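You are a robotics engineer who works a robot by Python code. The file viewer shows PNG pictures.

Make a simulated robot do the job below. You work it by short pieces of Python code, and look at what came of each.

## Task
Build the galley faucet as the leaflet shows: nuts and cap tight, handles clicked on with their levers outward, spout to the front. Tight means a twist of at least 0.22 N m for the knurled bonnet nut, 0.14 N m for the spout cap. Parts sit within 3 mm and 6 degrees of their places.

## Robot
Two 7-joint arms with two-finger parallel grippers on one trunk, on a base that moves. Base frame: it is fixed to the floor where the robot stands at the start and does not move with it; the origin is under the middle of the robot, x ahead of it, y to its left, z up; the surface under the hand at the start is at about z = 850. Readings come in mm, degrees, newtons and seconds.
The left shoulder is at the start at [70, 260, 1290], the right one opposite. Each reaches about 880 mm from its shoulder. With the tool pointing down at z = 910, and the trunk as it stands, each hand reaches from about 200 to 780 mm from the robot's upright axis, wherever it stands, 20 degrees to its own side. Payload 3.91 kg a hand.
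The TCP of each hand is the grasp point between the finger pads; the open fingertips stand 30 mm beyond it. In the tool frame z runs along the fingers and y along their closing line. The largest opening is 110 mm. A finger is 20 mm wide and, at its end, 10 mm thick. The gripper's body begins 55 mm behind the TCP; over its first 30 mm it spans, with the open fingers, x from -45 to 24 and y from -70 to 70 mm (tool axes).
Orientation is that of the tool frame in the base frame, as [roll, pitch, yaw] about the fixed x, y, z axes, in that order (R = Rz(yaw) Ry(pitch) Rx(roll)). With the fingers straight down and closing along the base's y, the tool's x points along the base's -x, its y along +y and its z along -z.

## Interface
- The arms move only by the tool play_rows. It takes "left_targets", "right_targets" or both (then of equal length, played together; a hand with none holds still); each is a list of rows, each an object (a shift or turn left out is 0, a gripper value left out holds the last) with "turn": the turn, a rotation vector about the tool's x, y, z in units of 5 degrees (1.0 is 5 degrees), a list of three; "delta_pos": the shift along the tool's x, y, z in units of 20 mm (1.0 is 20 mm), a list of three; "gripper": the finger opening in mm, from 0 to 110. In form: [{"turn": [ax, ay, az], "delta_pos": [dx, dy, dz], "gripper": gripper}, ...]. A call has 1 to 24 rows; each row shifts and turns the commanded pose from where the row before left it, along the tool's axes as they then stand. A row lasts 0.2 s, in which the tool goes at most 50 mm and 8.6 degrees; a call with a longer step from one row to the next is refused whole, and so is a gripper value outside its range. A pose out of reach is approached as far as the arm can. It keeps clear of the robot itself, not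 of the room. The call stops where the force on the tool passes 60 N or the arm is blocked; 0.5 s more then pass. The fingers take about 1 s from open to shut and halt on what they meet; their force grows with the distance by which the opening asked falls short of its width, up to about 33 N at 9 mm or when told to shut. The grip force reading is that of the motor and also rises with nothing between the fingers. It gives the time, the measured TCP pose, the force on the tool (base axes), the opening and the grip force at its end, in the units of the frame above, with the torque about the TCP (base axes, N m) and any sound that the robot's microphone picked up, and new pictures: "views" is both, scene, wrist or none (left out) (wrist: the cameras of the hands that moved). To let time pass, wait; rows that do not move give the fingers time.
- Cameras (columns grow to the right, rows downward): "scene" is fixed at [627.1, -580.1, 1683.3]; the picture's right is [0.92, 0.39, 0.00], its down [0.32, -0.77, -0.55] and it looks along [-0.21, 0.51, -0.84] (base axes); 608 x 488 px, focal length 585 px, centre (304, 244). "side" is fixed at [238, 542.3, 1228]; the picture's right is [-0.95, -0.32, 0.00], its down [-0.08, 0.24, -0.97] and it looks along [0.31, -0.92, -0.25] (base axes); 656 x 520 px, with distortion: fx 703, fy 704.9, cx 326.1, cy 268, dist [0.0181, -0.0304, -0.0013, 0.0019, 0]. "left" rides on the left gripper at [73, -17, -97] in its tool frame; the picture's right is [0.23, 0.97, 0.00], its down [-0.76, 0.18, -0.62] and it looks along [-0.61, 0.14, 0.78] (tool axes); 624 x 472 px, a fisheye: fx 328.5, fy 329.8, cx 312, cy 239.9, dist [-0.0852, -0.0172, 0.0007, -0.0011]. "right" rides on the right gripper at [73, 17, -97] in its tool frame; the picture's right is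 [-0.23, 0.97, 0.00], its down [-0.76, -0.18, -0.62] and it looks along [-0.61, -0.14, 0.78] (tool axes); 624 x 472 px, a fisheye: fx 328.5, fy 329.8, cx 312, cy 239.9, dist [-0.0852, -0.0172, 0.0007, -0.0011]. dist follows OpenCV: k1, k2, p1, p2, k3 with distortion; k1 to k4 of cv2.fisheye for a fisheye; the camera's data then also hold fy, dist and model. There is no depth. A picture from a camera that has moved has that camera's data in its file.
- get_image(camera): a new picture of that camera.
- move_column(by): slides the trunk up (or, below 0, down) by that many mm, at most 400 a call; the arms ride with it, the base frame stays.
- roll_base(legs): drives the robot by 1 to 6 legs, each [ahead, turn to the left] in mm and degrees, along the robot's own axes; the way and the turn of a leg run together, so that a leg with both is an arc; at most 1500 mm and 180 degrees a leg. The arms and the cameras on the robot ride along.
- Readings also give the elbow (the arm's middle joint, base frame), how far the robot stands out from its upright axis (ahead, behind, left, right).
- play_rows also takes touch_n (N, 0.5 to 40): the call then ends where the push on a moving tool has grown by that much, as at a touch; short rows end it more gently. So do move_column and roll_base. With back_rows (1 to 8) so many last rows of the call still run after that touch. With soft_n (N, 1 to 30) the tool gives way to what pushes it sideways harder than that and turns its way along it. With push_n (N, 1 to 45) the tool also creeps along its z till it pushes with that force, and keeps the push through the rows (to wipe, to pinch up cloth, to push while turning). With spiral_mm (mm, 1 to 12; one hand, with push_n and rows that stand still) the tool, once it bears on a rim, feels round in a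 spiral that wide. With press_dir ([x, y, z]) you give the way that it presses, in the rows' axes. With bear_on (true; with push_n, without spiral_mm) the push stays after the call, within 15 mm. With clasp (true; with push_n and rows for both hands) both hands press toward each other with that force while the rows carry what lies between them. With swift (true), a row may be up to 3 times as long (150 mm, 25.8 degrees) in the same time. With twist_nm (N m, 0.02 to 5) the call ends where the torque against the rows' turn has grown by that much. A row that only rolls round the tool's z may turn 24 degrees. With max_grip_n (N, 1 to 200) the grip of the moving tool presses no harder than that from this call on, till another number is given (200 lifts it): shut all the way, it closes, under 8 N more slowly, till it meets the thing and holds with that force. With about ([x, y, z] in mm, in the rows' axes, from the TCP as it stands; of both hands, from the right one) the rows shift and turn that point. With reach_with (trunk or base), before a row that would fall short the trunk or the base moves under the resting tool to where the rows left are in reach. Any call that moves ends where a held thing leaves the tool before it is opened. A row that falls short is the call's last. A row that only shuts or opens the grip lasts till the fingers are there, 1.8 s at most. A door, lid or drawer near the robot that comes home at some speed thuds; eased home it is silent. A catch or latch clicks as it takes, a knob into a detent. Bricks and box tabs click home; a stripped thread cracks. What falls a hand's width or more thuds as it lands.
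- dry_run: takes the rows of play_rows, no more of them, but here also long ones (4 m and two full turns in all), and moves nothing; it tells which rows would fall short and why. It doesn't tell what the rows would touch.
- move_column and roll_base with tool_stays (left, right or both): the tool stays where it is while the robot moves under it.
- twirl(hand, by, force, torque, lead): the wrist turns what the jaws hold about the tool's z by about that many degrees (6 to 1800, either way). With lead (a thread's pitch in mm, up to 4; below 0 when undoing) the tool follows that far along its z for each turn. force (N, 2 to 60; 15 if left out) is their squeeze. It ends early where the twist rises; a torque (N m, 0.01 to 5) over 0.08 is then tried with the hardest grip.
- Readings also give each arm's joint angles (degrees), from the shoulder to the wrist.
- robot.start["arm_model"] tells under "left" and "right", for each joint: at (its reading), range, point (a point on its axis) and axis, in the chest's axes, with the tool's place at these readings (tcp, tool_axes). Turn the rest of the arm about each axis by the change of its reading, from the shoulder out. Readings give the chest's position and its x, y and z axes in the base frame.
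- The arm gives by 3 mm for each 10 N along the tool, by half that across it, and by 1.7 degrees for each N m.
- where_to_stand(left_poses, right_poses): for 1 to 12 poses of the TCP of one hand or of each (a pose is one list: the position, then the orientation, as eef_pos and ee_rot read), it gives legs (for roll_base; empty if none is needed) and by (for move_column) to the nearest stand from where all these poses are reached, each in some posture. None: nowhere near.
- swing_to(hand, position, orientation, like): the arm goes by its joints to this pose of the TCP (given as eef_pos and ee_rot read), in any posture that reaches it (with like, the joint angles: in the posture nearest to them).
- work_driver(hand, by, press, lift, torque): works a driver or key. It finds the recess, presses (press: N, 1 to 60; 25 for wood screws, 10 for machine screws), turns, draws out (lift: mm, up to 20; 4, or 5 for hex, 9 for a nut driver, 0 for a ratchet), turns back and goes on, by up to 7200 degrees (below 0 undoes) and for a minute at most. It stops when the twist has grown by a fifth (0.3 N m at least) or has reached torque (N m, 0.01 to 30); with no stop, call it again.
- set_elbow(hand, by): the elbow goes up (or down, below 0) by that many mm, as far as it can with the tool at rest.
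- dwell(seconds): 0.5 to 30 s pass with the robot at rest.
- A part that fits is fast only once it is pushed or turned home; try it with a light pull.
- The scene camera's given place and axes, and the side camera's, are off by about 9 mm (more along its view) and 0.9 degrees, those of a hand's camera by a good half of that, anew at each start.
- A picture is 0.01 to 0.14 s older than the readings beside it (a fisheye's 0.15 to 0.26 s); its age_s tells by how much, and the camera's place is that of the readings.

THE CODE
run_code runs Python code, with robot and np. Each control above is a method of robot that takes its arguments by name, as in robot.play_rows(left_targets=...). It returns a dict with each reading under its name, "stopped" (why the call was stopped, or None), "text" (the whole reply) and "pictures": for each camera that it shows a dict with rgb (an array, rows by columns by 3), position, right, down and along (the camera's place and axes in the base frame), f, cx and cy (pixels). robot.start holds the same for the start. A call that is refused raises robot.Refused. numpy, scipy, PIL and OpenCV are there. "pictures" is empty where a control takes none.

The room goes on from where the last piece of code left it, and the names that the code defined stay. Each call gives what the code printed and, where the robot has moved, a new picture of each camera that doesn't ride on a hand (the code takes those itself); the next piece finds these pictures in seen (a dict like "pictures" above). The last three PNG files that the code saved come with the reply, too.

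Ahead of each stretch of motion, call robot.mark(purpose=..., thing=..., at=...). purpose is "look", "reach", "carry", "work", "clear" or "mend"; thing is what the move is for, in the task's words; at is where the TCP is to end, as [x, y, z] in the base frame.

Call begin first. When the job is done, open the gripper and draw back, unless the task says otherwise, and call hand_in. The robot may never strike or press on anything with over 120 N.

Request:
begin()

```text
The code runs in /workdir/runs/start0.
clock: 0.0
left_eef_pos: [454.6, 32.6, 1192.7]
left_ee_rot: [-180.0, 0.0, 179.9]
left_force: [0.0, -0.3, -0.4]
left_torque: [0.0, 0.0, 0.03]
left_opening: 110.2
left_finger_force: 0.0
left_joint angles: [135.2, 1.6, -120.5, 105.9, -49.8, 36.1, -165.0]
left_elbow: [345.1, 241.0, 1545.3]
right_eef_pos: [404.5, -377.7, 1155.3]
right_ee_rot: [-180.0, 0.0, -180.0]
right_force: [-0.8, 0.0, 0.1]
right_torque: [0.02, 0.01, -0.01]
right_opening: 110.4
right_finger_force: 0.0
right_joint angles: [-27.8, 137.2, 24.4, 128.4, -53.8, 23.5, 157.9]
right_elbow: [228.5, -508.6, 1529.2]
trunk travel left (down, up): [-800.0, 140.0]
robot x, y, heading: [-1.8, -0.1, -0.0]
stands out: [506.0, 284.0, 330.0, 589.0]
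chest position: [-0.1, -1.3, 1290.4]
chest axes: [[1.0, 0.0, -0.0002], [0.0, 1.0, 0.0002], [0.0002, -0.0002, 1.0]]
at 0 s; pictures: scene, side
```

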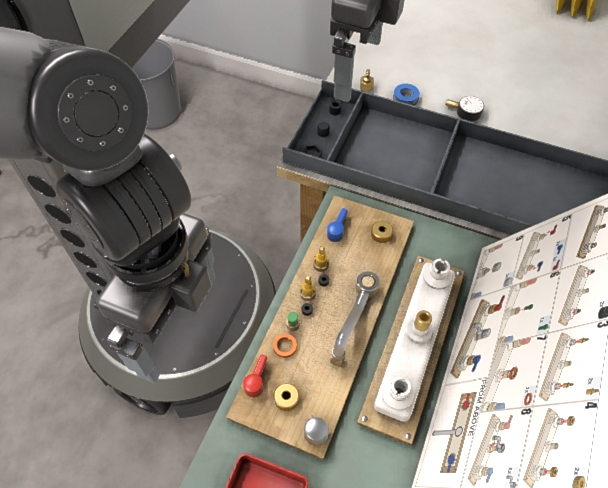

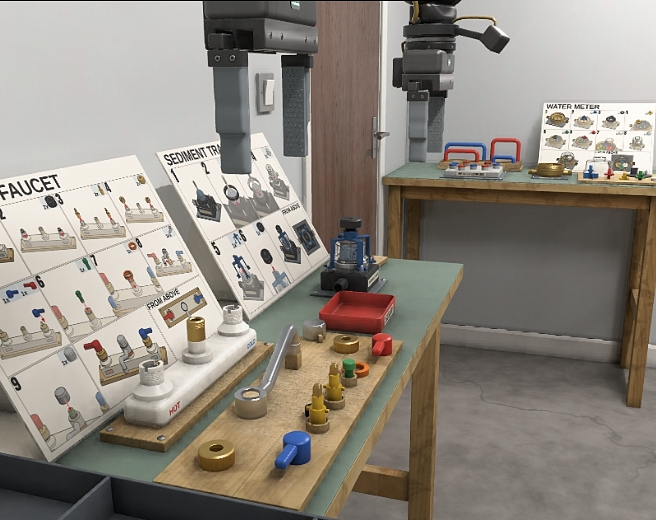

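```python
import os, json
from PIL import Image
print(os.getcwd())
print(robot.start.keys())
print(robot.start['text'])
print(robot.start['arm_model'])
P0={}
for c in ['scene','side','left','right']:
    r=robot.get_image(camera=c)
    p=r['pictures'][c]
    P0[c]=p
    print(c,{k:v for k,v in p.items() if k!='rgb'})
    Image.fromarray(p['rgb']).save(f'{c}0.png')
```

```text
/workdir/runs/start0
dict_keys(['stopped', 'text', 'clock', 'left_eef_pos', 'left_ee_rot', 'left_force', 'left_torque', 'left_opening', 'left_finger_force', 'left_joint angles', 'left_elbow', 'right_eef_pos', 'right_ee_rot', 'right_force', 'right_torque', 'right_opening', 'right_finger_force', 'right_joint angles', 'right_elbow', 'trunk travel left (down, up)', 'robot x, y, heading', 'stands out', 'chest position', 'chest axes', 'pictures', 'arm_model'])
clock: 0.0
left_eef_pos: [454.6, 32.6, 1192.7]
left_ee_rot: [-180.0, 0.0, 179.9]
left_force: [0.0, -0.3, -0.4]
left_torque: [0.0, 0.0, 0.03]
left_opening: 110.2
left_finger_force: 0.0
left_joint angles: [135.2, 1.6, -120.5, 105.9, -49.8, 36.1, -165.0]
left_elbow: [345.1, 241.0, 1545.3]
right_eef_pos: [404.5, -377.7, 1155.3]
right_ee_rot: [-180.0, 0.0, -180.0]
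right_force: [-0.8, 0.0, 0.1]
right_torque: [0.02, 0.01, -0.01]
right_opening: 110.4
right_finger_force: 0.0
right_joint angles: [-27.8, 137.2, 24.4, 128.4, -53.8, 23.5, 157.9]
right_elbow: [228.5, -508.6, 1529.2]
trunk travel left (down, up): [-800.0, 140.0]
robot x, y, heading: [-1.8, -0.1, -0.0]
stands out: [506.0, 284.0, 330.0, 589.0]
chest position: [-0.1, -1.3, 1290.4]
chest axes: [[1.0, 0.0, -0.0002], [0.0, 1.0, 0.0002], [0.0002, -0.0002, 1.0]]
{'left': {'at': [135.15, 1.64, -120.47, 105.92, -49.82, 36.07, -164.98], 'range': [[-66.0, 170.0], [-23.0, 147.0], [-147.0, 147.0], [2.0, 144.0], [-84.0, 84.0], [-115.0, 115.0], [-172.0, 172.0]], 'point': [[69.8, 188.0, 0.1], [69.8, 260.4, 0.0], [149.8, 263.6, 80.5], [348.2, 244.5, 257.7], [411.7, 43.9, 155.0], [455.7, 32.1, 92.3], [455.7, 32.1, 37.3]], 'axis': [[0.0, -1.0, 0.0002], [-0.7091, 0.0001, 0.7051], [-0.7048, -0.0288, -0.7088], [0.6009, 0.5067, -0.6181], [-0.7812, 0.2086, -0.5884], [0.2585, 0.966, -0.0006], [0.0006, 0.0005, 1.0]], 'slides': [False, False, False, False, False, False, False], 'tcp': [455.6, 32.0, -97.7], 'tool_axes': [[-1.0, -0.0007, 0.0006], [-0.0007, 1.0, -0.0005], [-0.0006, -0.0005, -1.0]]}, 'right': {'at': [-27.76, 137.19, 24.39, 128.4, -53.83, 23.55, 157.94], 'range': [[-66.0, 170.0], [-23.0, 147.0], [-147.0, 147.0], [2.0, 144.0], [-84.0, 84.0], [-115.0, 115.0], [-172.0, 172.0]], 'point': [[69.8, -187.6, 0.1], [69.8, -259.9, 0.1], [108.6, -337.1, 73.8], [228.1, -507.7, 240.4], [375.6, -365.3, 127.2], [404.3, -377.0, 56.2], [404.3, -377.0, 1.2]], 'axis': [[0.0, -1.0, 0.0002], [-0.885, 0.0001, 0.4656], [0.3415, -0.6795, 0.6493], [-0.0772, 0.6682, 0.7399], [0.8495, -0.3444, 0.3997], [0.3758, 0.9267, -0.0001], [0.0002, -0.0002, -1.0]], 'slides': [False, False, False, False, False, False, False], 'tcp':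 [404.3, -377.0, -133.8], 'tool_axes': [[-1.0, 0.0003, -0.0002], [0.0003, 1.0, -0.0002], [0.0002, -0.0002, -1.0]]}}
scene {'position': array([ 627.1, -580.1, 1683.3]), 'right': array([0.9226, 0.3858, 0.    ]), 'down': array([ 0.3224, -0.7709, -0.5493]), 'along': array([-0.2119,  0.5068, -0.8356]), 'f': 584.7, 'cx': 304.0, 'cy': 244.0, 'age_s': 0.122}
side {'position': array([ 238. ,  542.3, 1228. ]), 'right': array([-0.9487, -0.3161,  0.    ]), 'down': array([-0.0804,  0.2414, -0.9671]), 'along': array([ 0.3057, -0.9175, -0.2545]), 'f': 703.0, 'cx': 326.1, 'cy': 268.0, 'fy': 704.9, 'dist': array([ 0.0181, -0.0304, -0.0013,  0.0019,  0.    ]), 'model': 'radial', 'age_s': 0.12}
left {'position': array([ 383.6,   13.7, 1290.7]), 'right': array([-2.297e-01,  9.733e-01, -5.000e-04]), 'down': array([0.7609, 0.1799, 0.6234]), 'along': array([ 0.6069,  0.1428, -0.7819]), 'f': 328.5, 'cx': 312.0, 'cy': 239.9, 'fy': 329.8, 'dist': array([-0.0852, -0.0172,  0.0007, -0.0011]), 'model': 'fisheye', 'age_s': 0.172}
right {'position': array([ 331.2, -359.7, 1253.6]), 'right': array([2.276e-01, 9.738e-01, 1.000e-04]), 'down': array([ 0.7616, -0.1781,  0.6231]), 'along': array([ 0.6068, -0.1417, -0.7822]), 'f': 328.5, 'cx': 312.0, 'cy': 239.9, 'fy': 329.8, 'dist': array([-0.0852, -0.0172,  0.0007, -0.0011]), 'model': 'fisheye', 'age_s': 0.196}
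at 0 s; pictures: side0.png, left0.png, right0.png
```

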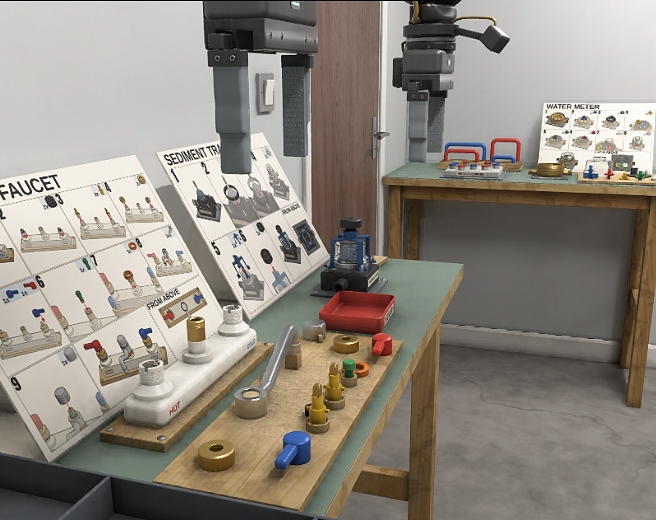

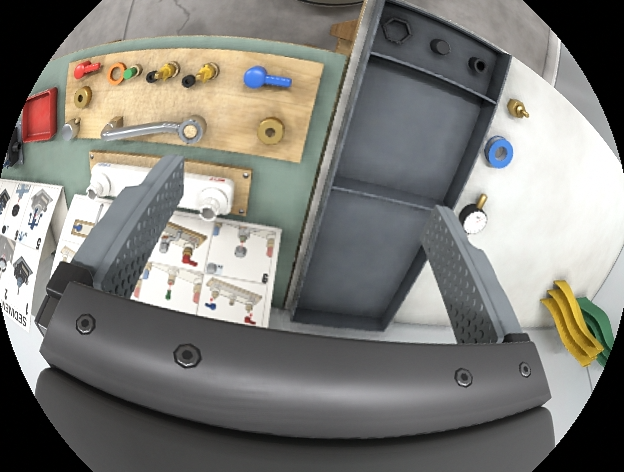

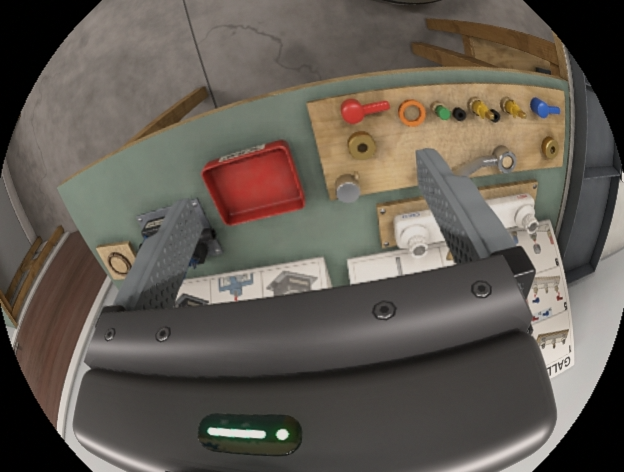

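```python
import cv2
def crop(p,box,s,name,rot=0):
    rgb=p['rgb'] if isinstance(p,dict) else p
    im=Image.fromarray(rgb).crop(box)
    im=im.resize((int(im.width*s),int(im.height*s)),Image.LANCZOS)
    if rot: im=im.rotate(rot,expand=True)
    im.save(name)
crop(P0['scene'],(400,190,608,488),4.5,'a.png',90)
crop(P0['side'],(0,140,280,470),4,'b.png')
crop(P0['scene'],(210,180,480,470),4,'c.png')
```

```text
at 0 s; pictures: a.png, b.png, c.png
```

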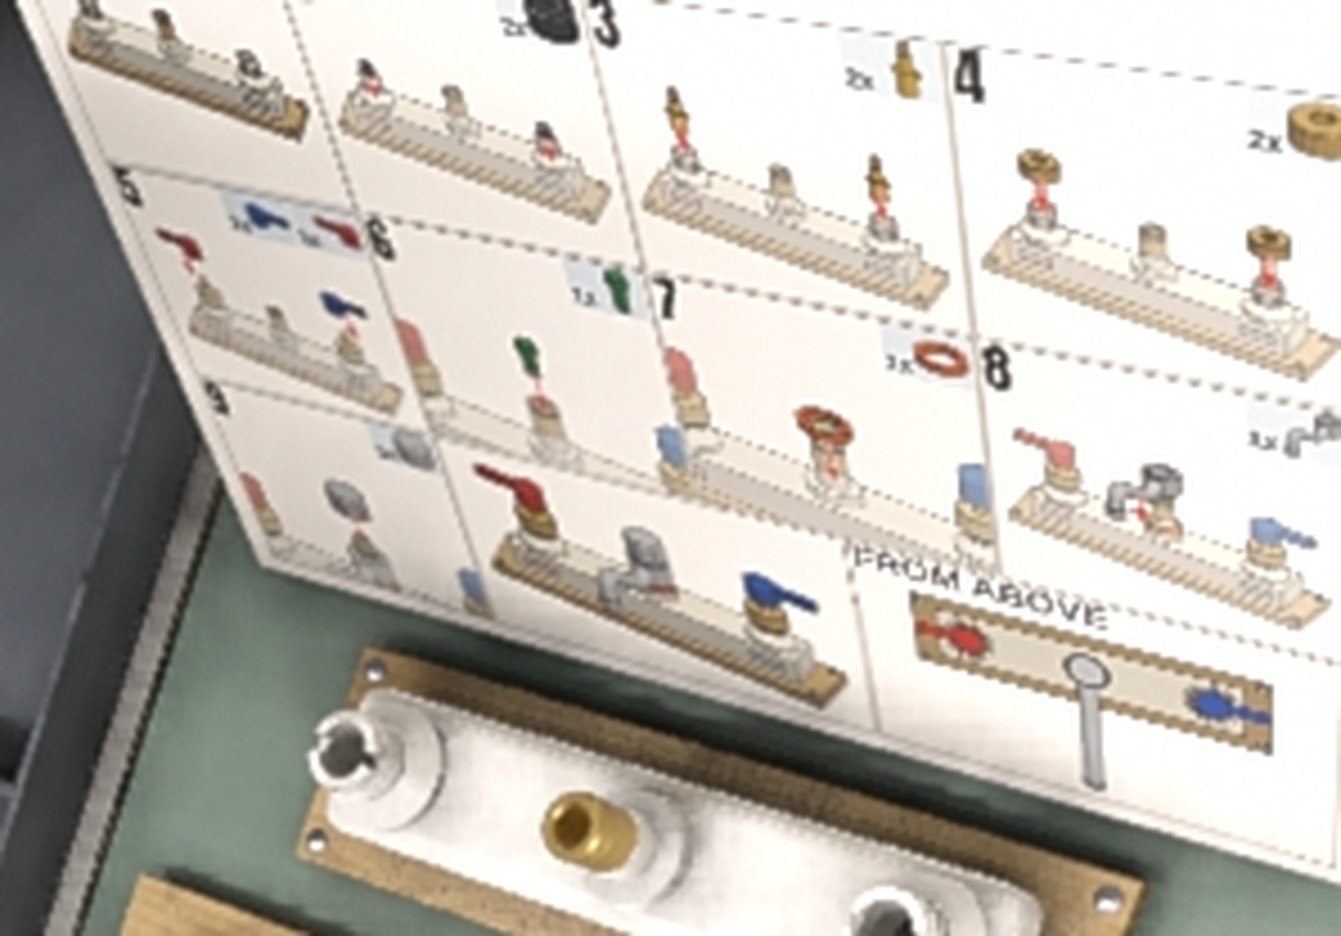

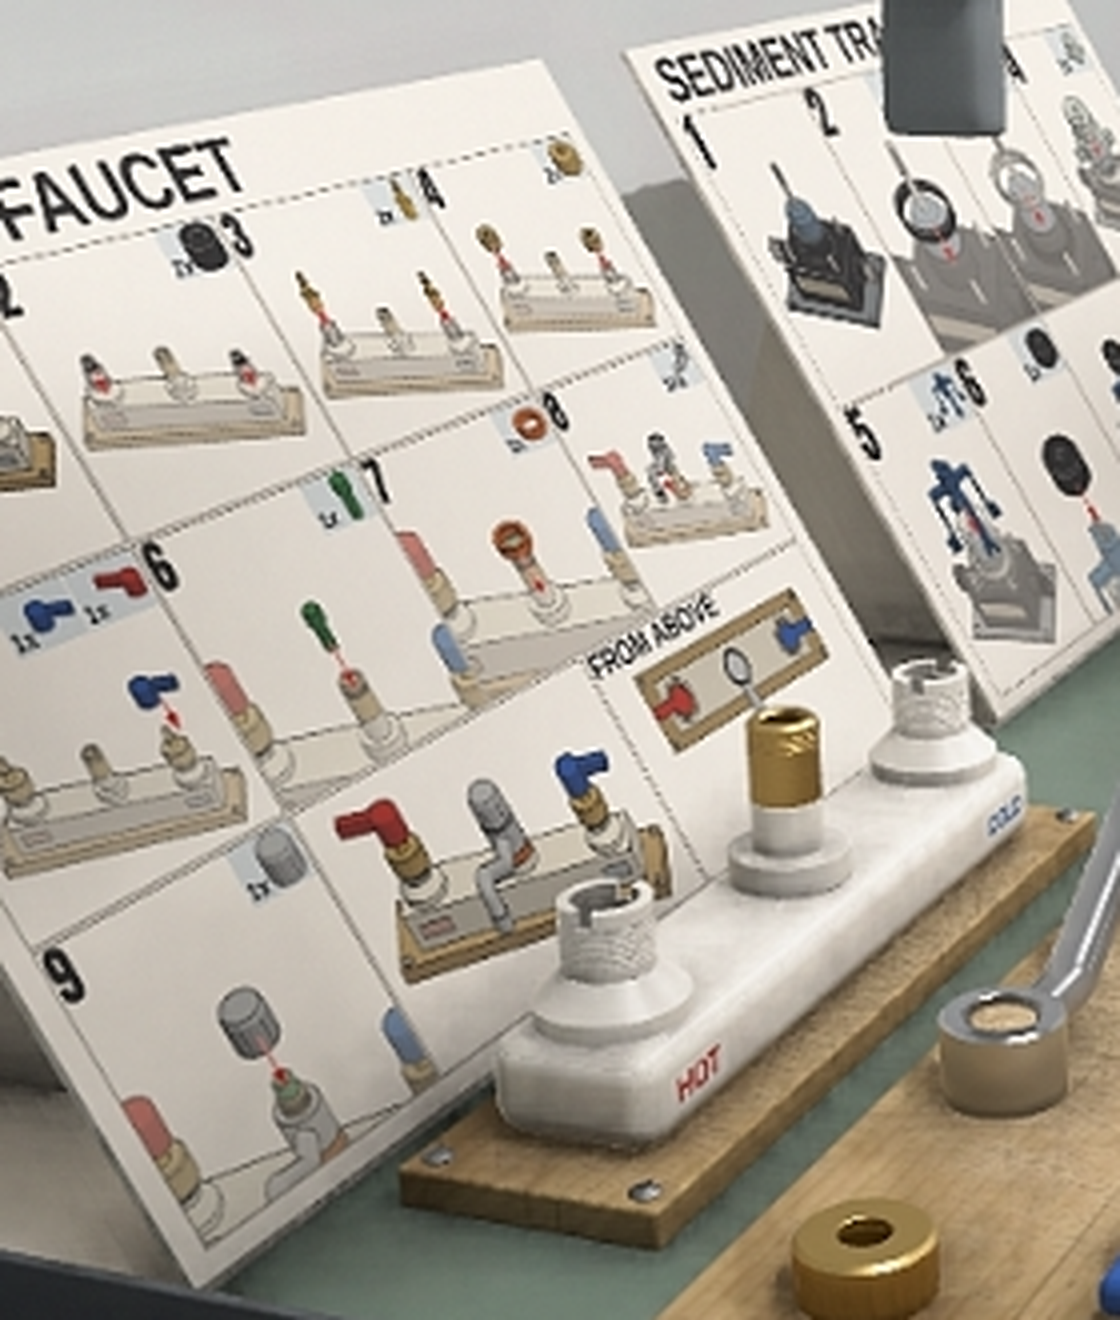

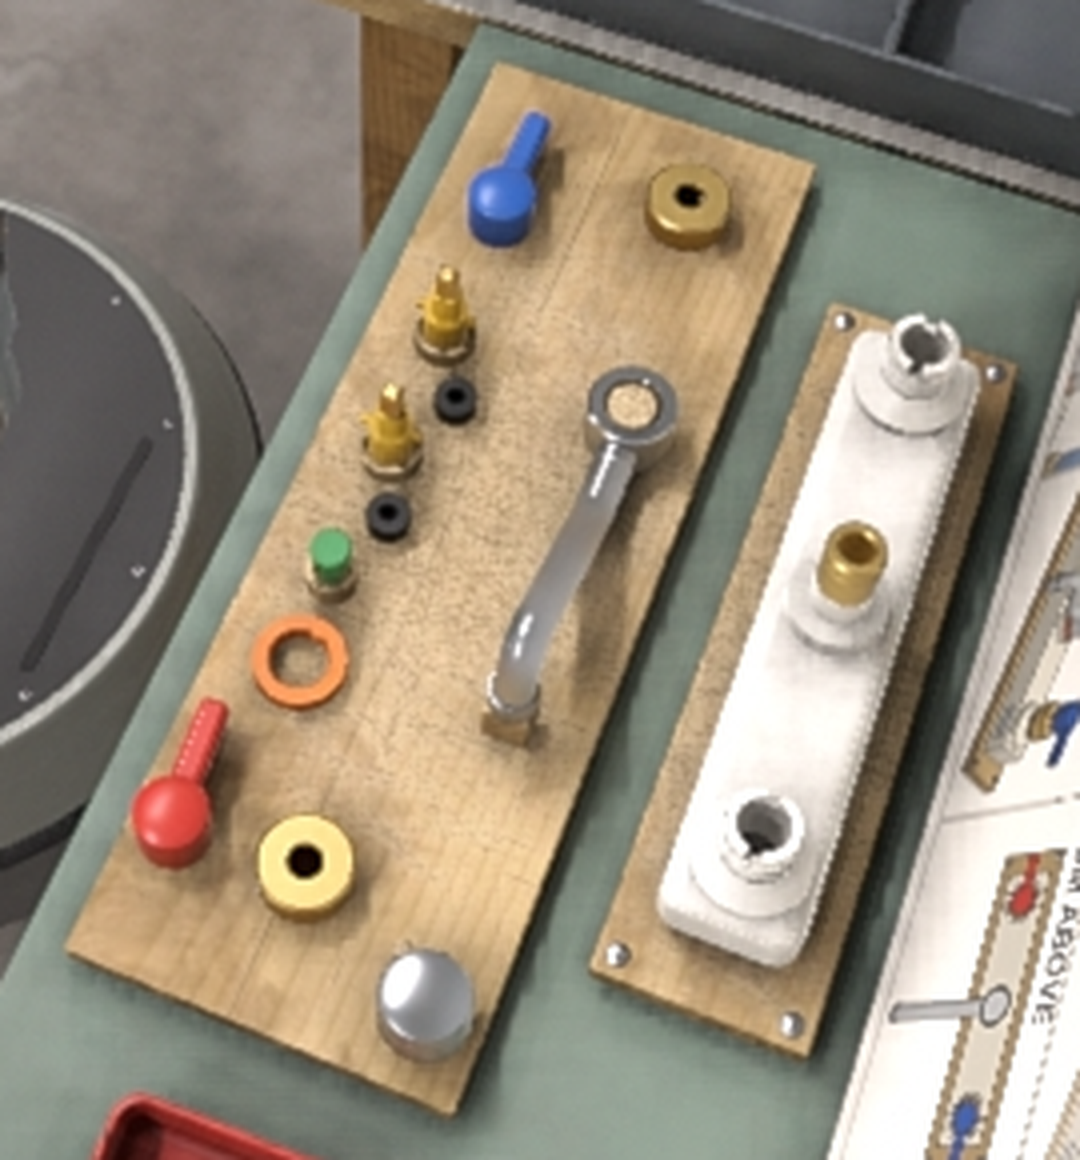

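```python
crop(P0['side'],(170,300,410,490),5.5,'a.png')
crop(P0['left'],(50,40,330,240),5,'b.png',180)
crop(P0['right'],(300,80,580,280),5,'c.png',180)
```

```text
at 0 s; pictures: a.png, b.png, c.png
```

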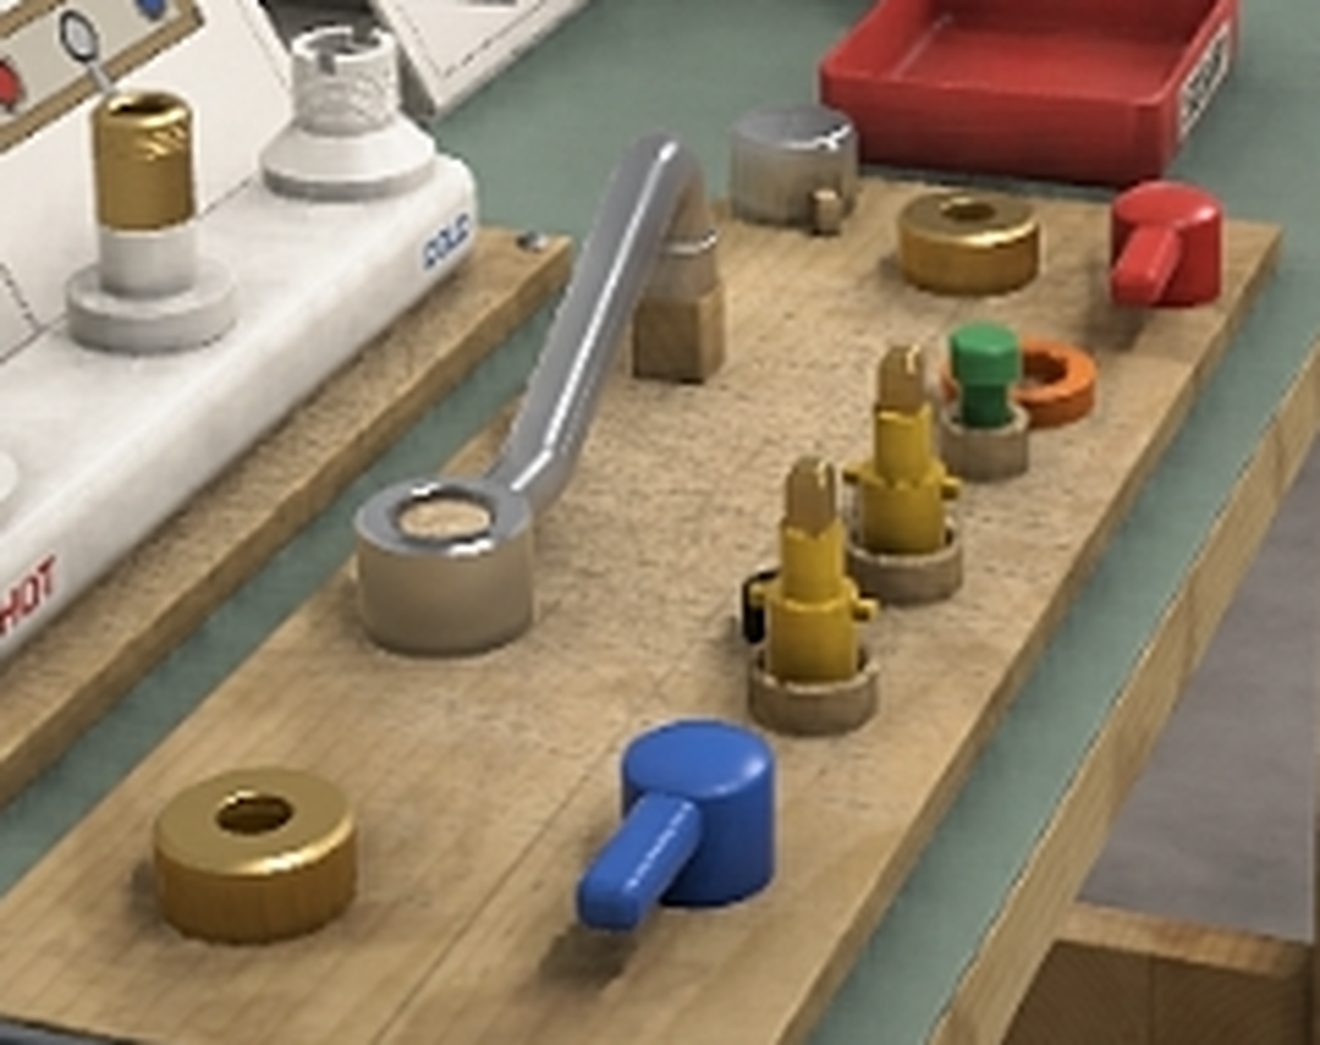

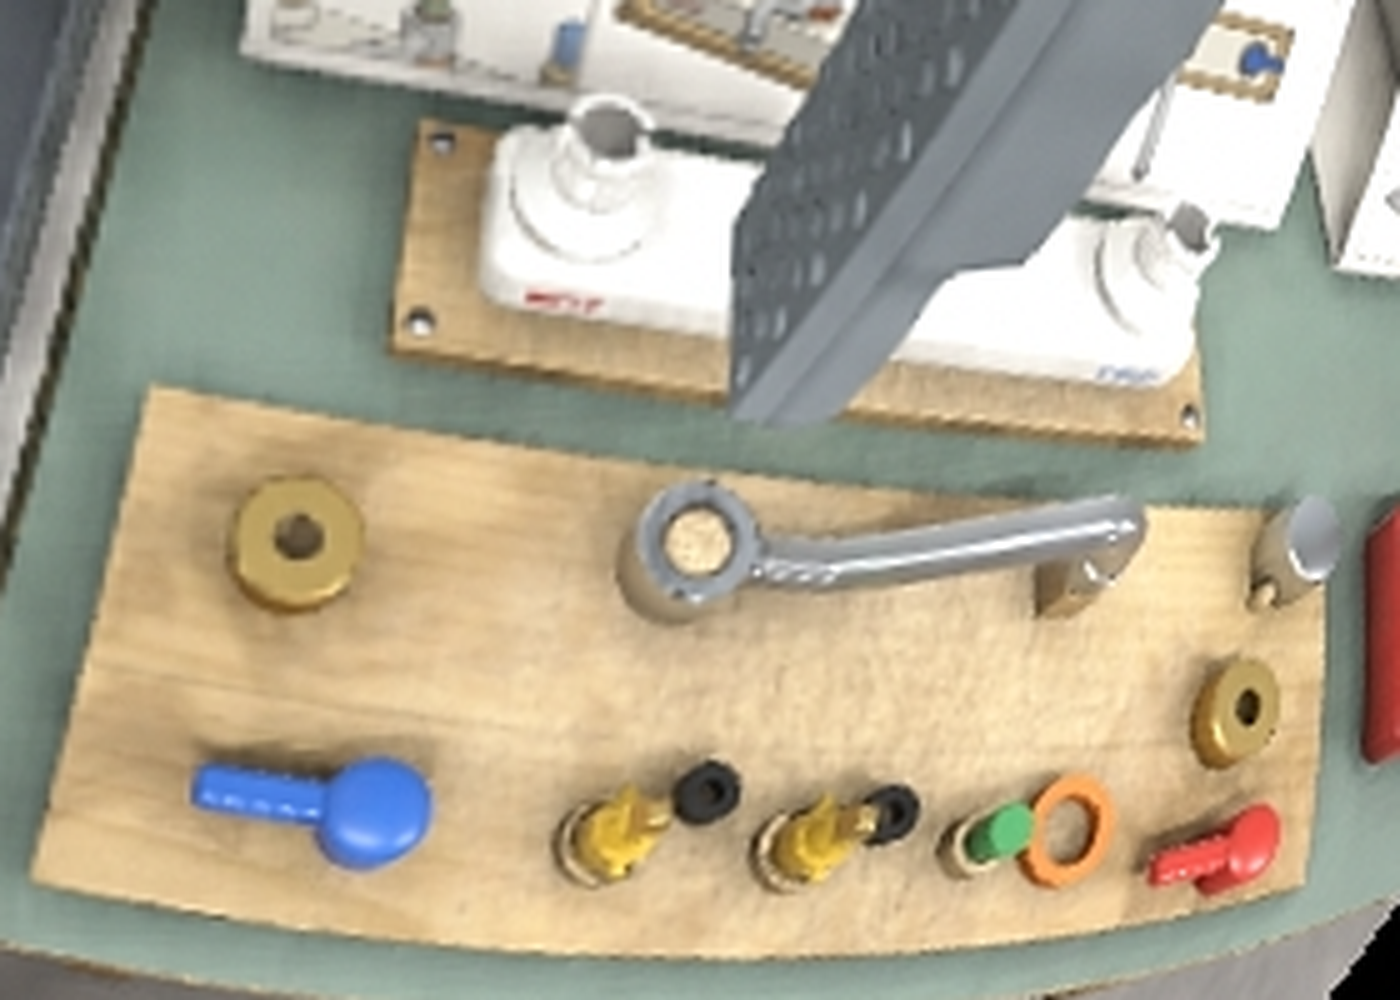

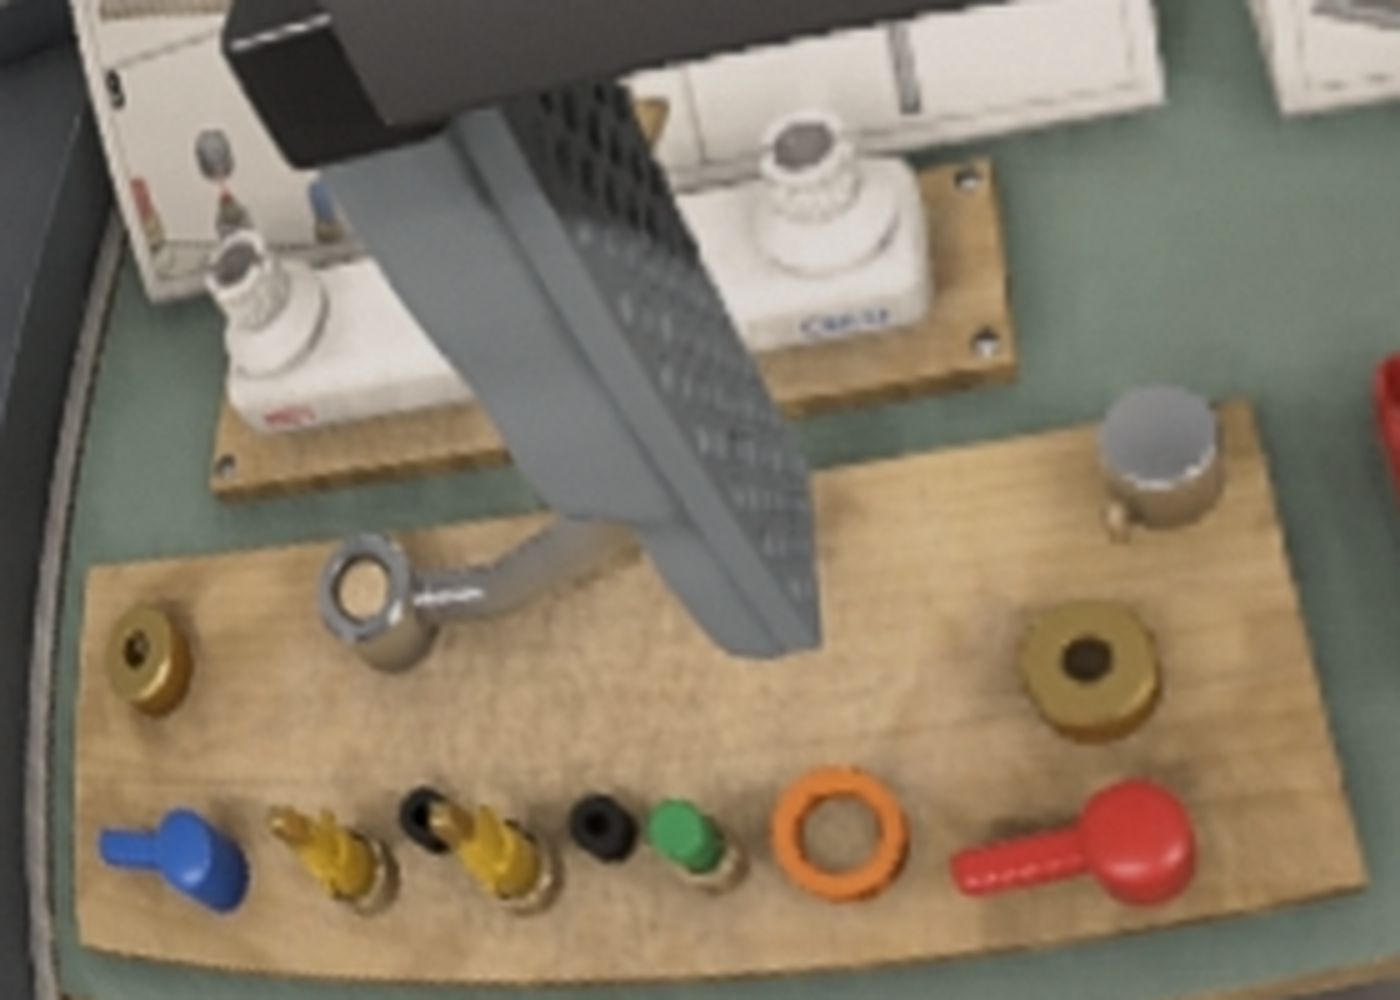

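```python
from scipy.spatial.transform import Rotation as Rot
from scipy.optimize import least_squares
np.set_printoptions(precision=2,suppress=True,linewidth=160)
def camR(p):
    R=np.array([p['right'],p['down'],p['along']],float).T
    U,S,Vt=np.linalg.svd(R); return U@Vt
def proj_c(p,Xc):
    Xc=np.atleast_2d(Xc)
    fx=p['f']; fy=p.get('fy',fx); m=p.get('model',None)
    if m=='fisheye':
        r=np.hypot(Xc[:,0],Xc[:,1])+1e-12; th=np.arctan2(r,Xc[:,2]); k=p['dist']
        td=th*(1+k[0]*th**2+k[1]*th**4+k[2]*th**6+k[3]*th**8)
        x=td*Xc[:,0]/r; y=td*Xc[:,1]/r
    else:
        x=Xc[:,0]/Xc[:,2]; y=Xc[:,1]/Xc[:,2]
        if m=='radial':
            k1,k2,p1,p2,k3=p['dist']; r2=x*x+y*y; g=1+k1*r2+k2*r2**2+k3*r2**3
            x,y=x*g+2*p1*x*y+p2*(r2+2*x*x), y*g+p1*(r2+2*y*y)+2*p2*x*y
    return np.c_[fx*x+p['cx'],fy*y+p['cy']]
def unproj_c(p,uv):
    uv=np.atleast_2d(np.array(uv,float))
    fx=p['f']; fy=p.get('fy',fx); m=p.get('model',None)
    x=(uv[:,0]-p['cx'])/fx; y=(uv[:,1]-p['cy'])/fy
    if m=='fisheye':
        td=np.hypot(x,y)+1e-12; th=td.copy(); k=p['dist']
        for i in range(30):
            th=td/(1+k[0]*th**2+k[1]*th**4+k[2]*th**6+k[3]*th**8)
        return np.c_[np.sin(th)*x/td,np.sin(th)*y/td,np.cos(th)]
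    if m=='radial':
        k1,k2,p1,p2,k3=p['dist']; x0,y0=x.copy(),y.copy()
        for i in range(20):
            r2=x*x+y*y; g=1+k1*r2+k2*r2**2+k3*r2**3
            x,y=(x0-2*p1*x*y-p2*(r2+2*x*x))/g,(y0-p1*(r2+2*y*y)-2*p2*x*y)/g
    d=np.c_[x,y,np.ones_like(x)]; return d/np.linalg.norm(d,axis=1)[:,None]
CAL={c:np.zeros(6) for c in ['scene','side','left','right']}
def pose(p,cal=None):
    d=CAL[p['cam']] if cal is None else cal[p['cam']]
    R=camR(p); return np.array(p['position'])+R@d[:3], R@Rot.from_rotvec(np.radians(d[3:])).as_matrix()
def proj(p,X,cal=None):
    t,R=pose(p,cal); return proj_c(p,(np.atleast_2d(X)-t)@R)
def onz(p,uv,z):
    t,R=pose(p); d=unproj_c(p,uv)@R.T
    return (t+d*((z-t[2])/d[:,2])[:,None]).squeeze()
for c in P0: P0[c]['cam']=c
PIC={c+'0':P0[c] for c in P0}
OBS=[]
def add(pic,f,d):
    for k,v in d.items(): OBS.append((pic,k,np.array(f(*v),float)))
add('scene0',lambda x,y:(210+x/4,180+y/4),dict(blue=(502,193),nut1=(688,195),stem1=(448,272),stem2=(393,391),seal1=(455,394),seal2=(388,511),green=(331,548),ring=(300,658),red=(171,807),nut2=(305,861),cap=(425,992),hub=(632,403),hot=(925,346),post=(858,546),cold=(764,824),s_hf=(843,321),s_hb=(995,372),s_cf=(617,954),s_cb=(791,1024),b_hf=(497,63),b_hb=(815,165),b_cb=(455,1108),b_cf=(66,945)))
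add('side0',lambda x,y:(170+x/5.5,300+y/5.5),dict(blue=(698,757),nut1=(254,812),stem1=(811,463),stem2=(902,350),green=(984,338),red=(1167,203),nut2=(968,209),cap=(794,128),hub=(445,512),post=(143,103),cold=(344,42),s_cf=(531,240),b_cf=(1283,226)))
add('side0',lambda x,y:(x/4,140+y/4),dict(hot=(604,897),s_hb=(438,1155),s_hf=(644,1191)))
add('left0',lambda x,y:(330-x/5,240-y/5),dict(blue=(380,808),nut1=(297,535),stem1=(660,815),stem2=(868,823),seal1=(711,790),seal2=(895,812),green=(1008,828),ring=(1072,830),red=(1256,838),nut2=(1247,708),cap=(1312,535),hub=(700,538),hot=(610,128),cold=(1192,222),s_hb=(441,141),s_hf=(420,321),s_cf=(1189,416),b_hf=(32,878),b_hb=(152,382),b_cf=(1305,884)))
add('right0',lambda x,y:(580-x/5,280-y/5),dict(blue=(183,845),nut1=(137,651),stem1=(283,822),stem2=(443,817),seal2=(598,822),green=(676,828),ring=(838,829),red=(1138,830),nut2=(1087,659),cap=(1158,434),hub=(364,587),hot=(238,262),cold=(803,143),s_hf=(226,465),s_cf=(986,342),s_cb=(966,180),b_hf=(80,945),b_hb=(88,568),b_cb=(1250,398),b_cf=(1366,884)))
def tri(obs):
    A=np.zeros((3,3));b=np.zeros(3)
    for pic,uv in obs:
        p=PIC[pic]; t,R=pose(p); d=(unproj_c(p,uv)@R.T)[0]; M=np.eye(3)-np.outer(d,d); A+=M;b+=M@t
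    return np.linalg.solve(A,b)
def BA(extra=None,verbose=True):
    global CAL,PT
    names=sorted({o[1] for o in OBS if sum(1 for q in OBS if q[1]==o[1])>1})
    X0=np.array([tri([(o[0],o[2]) for o in OBS if o[1]==n]) for n in names])
    cams=['scene','side','left','right']
    sig={'scene':[5,5,8,.55,.55,.55],'side':[5,5,8,.55,.55,.55],'left':[3,3,4,.35,.35,.35],'right':[3,3,4,.35,.35,.35]}
    ob=[o for o in OBS if o[1] in names]
    pics=sorted({o[0] for o in ob})
    grp={pc:([names.index(o[1]) for o in ob if o[0]==pc],np.array([o[2] for o in ob if o[0]==pc])) for pc in pics}
    def res(v):
        cal={c:v[6*i:6*i+6] for i,c in enumerate(cams)}; X=v[24:].reshape(-1,3)
        r=[(cal[c]/sig[c]) for c in cams]
        for pc,(ii,uv) in grp.items(): r.append(((proj(PIC[pc],X[ii],cal)-uv)/0.4).ravel())
        if extra: r.append(extra(cal,dict(zip(names,X))))
        return np.concatenate(r)
    s=least_squares(res,np.r_[np.concatenate([CAL[c] for c in cams]),X0.ravel()],loss='soft_l1',f_scale=2)
    CAL={c:s.x[6*i:6*i+6] for i,c in enumerate(cams)}; PT=dict(zip(names,s.x[24:].reshape(-1,3)))
    cov=np.linalg.inv(s.jac.T@s.jac); sd=np.sqrt(np.diag(cov))
    if verbose:
        for i,c in enumerate(cams): print(c,CAL[c],sd[6*i:6*i+6])
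        for i,n in enumerate(names): print(n,PT[n],sd[24+3*i:27+3*i],[f"{np.linalg.norm(proj(PIC[o[0]],PT[n])[0]-o[2]):.1f}" for o in ob if o[1]==n])
BA()
```

```text
scene [-0.32 -2.23 -4.39  0.04  0.28 -0.11] [3.66 3.76 5.09 0.24 0.24 0.24]
side [ 3.6   0.02 -6.26 -0.57 -0.21  0.43] [3.49 3.72 5.61 0.23 0.21 0.27]
left [-1.93 -2.81  8.16  0.48 -0.1   0.81] [2.53 2.49 2.98 0.3  0.23 0.22]
right [ 1.45  2.83 -3.39 -0.25  0.11 -0.2 ] [2.53 2.56 3.02 0.27 0.23 0.21]
b_cb [ 579.8  -387.91  859.37] [3.63 3.14 4.56] ['0.6', '0.8']
b_cf [ 432.01 -388.41  859.61] [3.26 3.05 4.41] ['0.2', '0.1', '0.4', '0.3']
b_hb [578.98  40.68 862.24] [3.5  3.15 4.41] ['0.1', '0.2', '0.4']
b_hf [431.52  40.41 861.21] [3.14 3.08 4.39] ['0.2', '0.1', '0.2']
blue [463.35 -40.04 883.18] [3.08 2.77 3.97] ['0.0', '0.4', '0.2', '0.9']
cap [ 558.36 -360.97  883.  ] [3.46 2.95 4.29] ['0.3', '0.4', '0.6', '0.3']
cold [ 646.19 -276.18  925.21] [3.61 2.74 4.02] ['0.2', '0.3', '0.7', '0.1']
green [ 463.68 -221.78  890.59] [3.09 2.61 4.  ] ['0.6', '0.3', '0.6', '0.2']
hot [646.29 -71.97 924.99] [3.55 2.75 3.91] ['0.1', '0.3', '0.6', '0.1']
hub [ 547.46 -116.    884.65] [3.27 2.67 4.04] ['0.2', '0.1', '0.2', '0.2']
nut1 [535.46  -6.76 877.38] [3.27 2.89 4.06] ['0.2', '0.0', '0.2', '0.2']
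nut2 [ 500.7  -332.14  876.28] [3.28 2.85 4.25] ['0.5', '0.5', '0.5', '0.3']
post [ 645.33 -174.04  943.52] [3.53 2.67 3.85] ['0.3', '0.3']
red [ 450.41 -336.17  883.1 ] [3.17 2.84 4.19] ['0.6', '0.2', '0.5', '0.5']
ring [ 466.48 -259.33  868.6 ] [3.19 2.7  4.23] ['0.1', '0.4', '0.3']
s_cb [ 678.1  -315.41  860.08] [3.94 3.01 4.58] ['0.2', '0.3']
s_cf [ 614.09 -315.97  861.  ] [3.66 2.91 4.42] ['0.3', '0.4', '0.1', '0.3']
s_hb [677.45 -31.35 862.21] [3.85 2.99 4.32] ['0.1', '0.1', '0.3']
s_hf [613.59 -31.62 862.12] [3.57 2.91 4.24] ['0.3', '0.3', '0.4', '0.2']
seal1 [ 478.92 -131.56  871.2 ] [3.16 2.66 4.2 ] ['0.1', '0.1']
seal2 [ 474.   -190.74  871.28] [3.16 2.63 4.15] ['0.0', '0.2', '0.2']
stem1 [ 462.99 -104.54  912.04] [3.   2.6  3.81] ['0.6', '0.4', '0.3', '0.8']
stem2 [ 463.13 -162.29  912.2 ] [3.02 2.55 3.82] ['0.5', '0.3', '0.8', '0.2']
at 0 s; pictures: none, as the robot has not moved
```

```python
def onplane(p,uv,ax,val):
    t,R=pose(p); d=unproj_c(p,uv)@R.T
    return (t+d*((val-t[ax])/d[:,ax])[:,None]).squeeze()
bl=tri([('side0',(49.3,462)),('scene0',(481.8,248.2)),('left0',(330-243/5,240-55/5))]); print('leaflet BL',bl)
br=tri([('left0',(330-1278/5,240-228/5)),('right0',(580-1165/5,280-102/5))]); print('BR',br)
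print('TR',onplane(PIC['side0'],(135,155),1,br[1]))
S=PIC['side0']
def sz(pt,x1,x2,s=5.5):
    t,R=pose(S); d=((PT[pt]-t)@R)[2]; return (x2-x1)/s*d/703
print('nut',sz('nut1',154,358),'hole',sz('nut1',216,293),'handle',sz('blue',622,776),'stem body',sz('stem1',768,856),'shaft',sz('stem1',781,843),'top',sz('stem1',785,837),'lugs',sz('stem1',748,880),'holder',sz('stem1',748,879))
print('green head',sz('green',949,1019),'shaft',sz('green',960,1009),'holder',sz('green',940,1029),'ring',sz('ring',940,1097),'cap',sz('cap',730,859),'hub',sz('hub',355,534),'hub bore',sz('hub',395,495))
print('post',sz('post',93,194),'bore',sz('post',110,176),'flange',sz('post',67,235),'well',sz('hot',556,654,4),'bore',sz('hot',572,638,4))
def zat(pt,x,y,dy=0,s=5.5,o=(170,300)):
    t,R=pose(S); d=(unproj_c(S,(o[0]+x/s,o[1]+y/s))@R.T)[0]
    h=np.linalg.norm(PT[pt][:2]-t[:2])-dy
    return t[2]+d[2]*h/np.linalg.norm(d[:2])
print('stem: flats bottom',zat('stem1',811,535,4),'body top',zat('stem1',811,612,8),'lug',zat('stem1',868,607),'holder top',zat('stem1',811,697,12),'holder bottom',zat('stem1',811,733,12))
print('green head bottom',zat('green',984,385,7),'holder top',zat('green',984,440,9),'bottom',zat('green',984,480,9))
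print('post brass bottom',zat('post',143,230,11),'flange top',zat('post',150,320,19),'flange bottom',zat('post',150,352,19))
print('well neck bottom',zat('hot',604,983,13,4,(0,140)),'cone bottom',zat('hot',610,1040,21,4,(0,140)))
print('spout apex',onplane(S,(170+660/5.5,300+132/5.5),0,547.5),'tube root',onplane(S,(170+530/5.5,300+470/5.5),0,547.5), 'block bottom',onz(S,(170+680/5.5,300+375/5.5),861))
crop(P0['side'],(190,0,470,200),4,'a.png')
crop(P0['side'],(120,295,260,410),9,'b.png')
crop(P0['side'],(290,345,380,445),11,'c.png')
```

```text
leaflet BL [701.95  35.8  855.6 ]
BR [ 701.27 -383.69  855.59]
TR [ 852.74 -383.69 1114.29]
nut 36.530213762233494 hole 13.788364998490096 handle 27.841257727953852 stem body 17.074747704069033 shaft 12.029935882412273 top 10.08962364331352 lugs 25.612121556103546 holder 25.41809033219367
green head 15.628278941052287 shaft 10.9397952587366 holder 19.87024036790934 ring 36.71624827128588 cap 34.08575561931852 hub 36.757680605845536 hub bore 20.535017098237727
post 22.508127421527654 bore 14.708281285354706 flange 37.439261453630166 well 26.959727539908428 bore 18.15655120034649
stem: flats bottom 898.9760674216453 body top 884.6530705207488 lug 881.5489264848344 holder top 868.6285145545762 holder bottom 860.9175179116316
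green head bottom 882.7683595649391 holder top 870.4717609621177 bottom 860.828200226638
post brass bottom 917.6068774432588 flange top 899.4247845725 flange bottom 891.8589581828795
well neck bottom 905.2112146702977 cone bottom 891.9611206361078
spout apex [ 547.5  -239.92  924.38] tube root [ 547.5  -159.69  874.73] block bottom [ 546.59 -246.79  861.  ]
at 0 s; pictures: a.png, b.png, c.png
```

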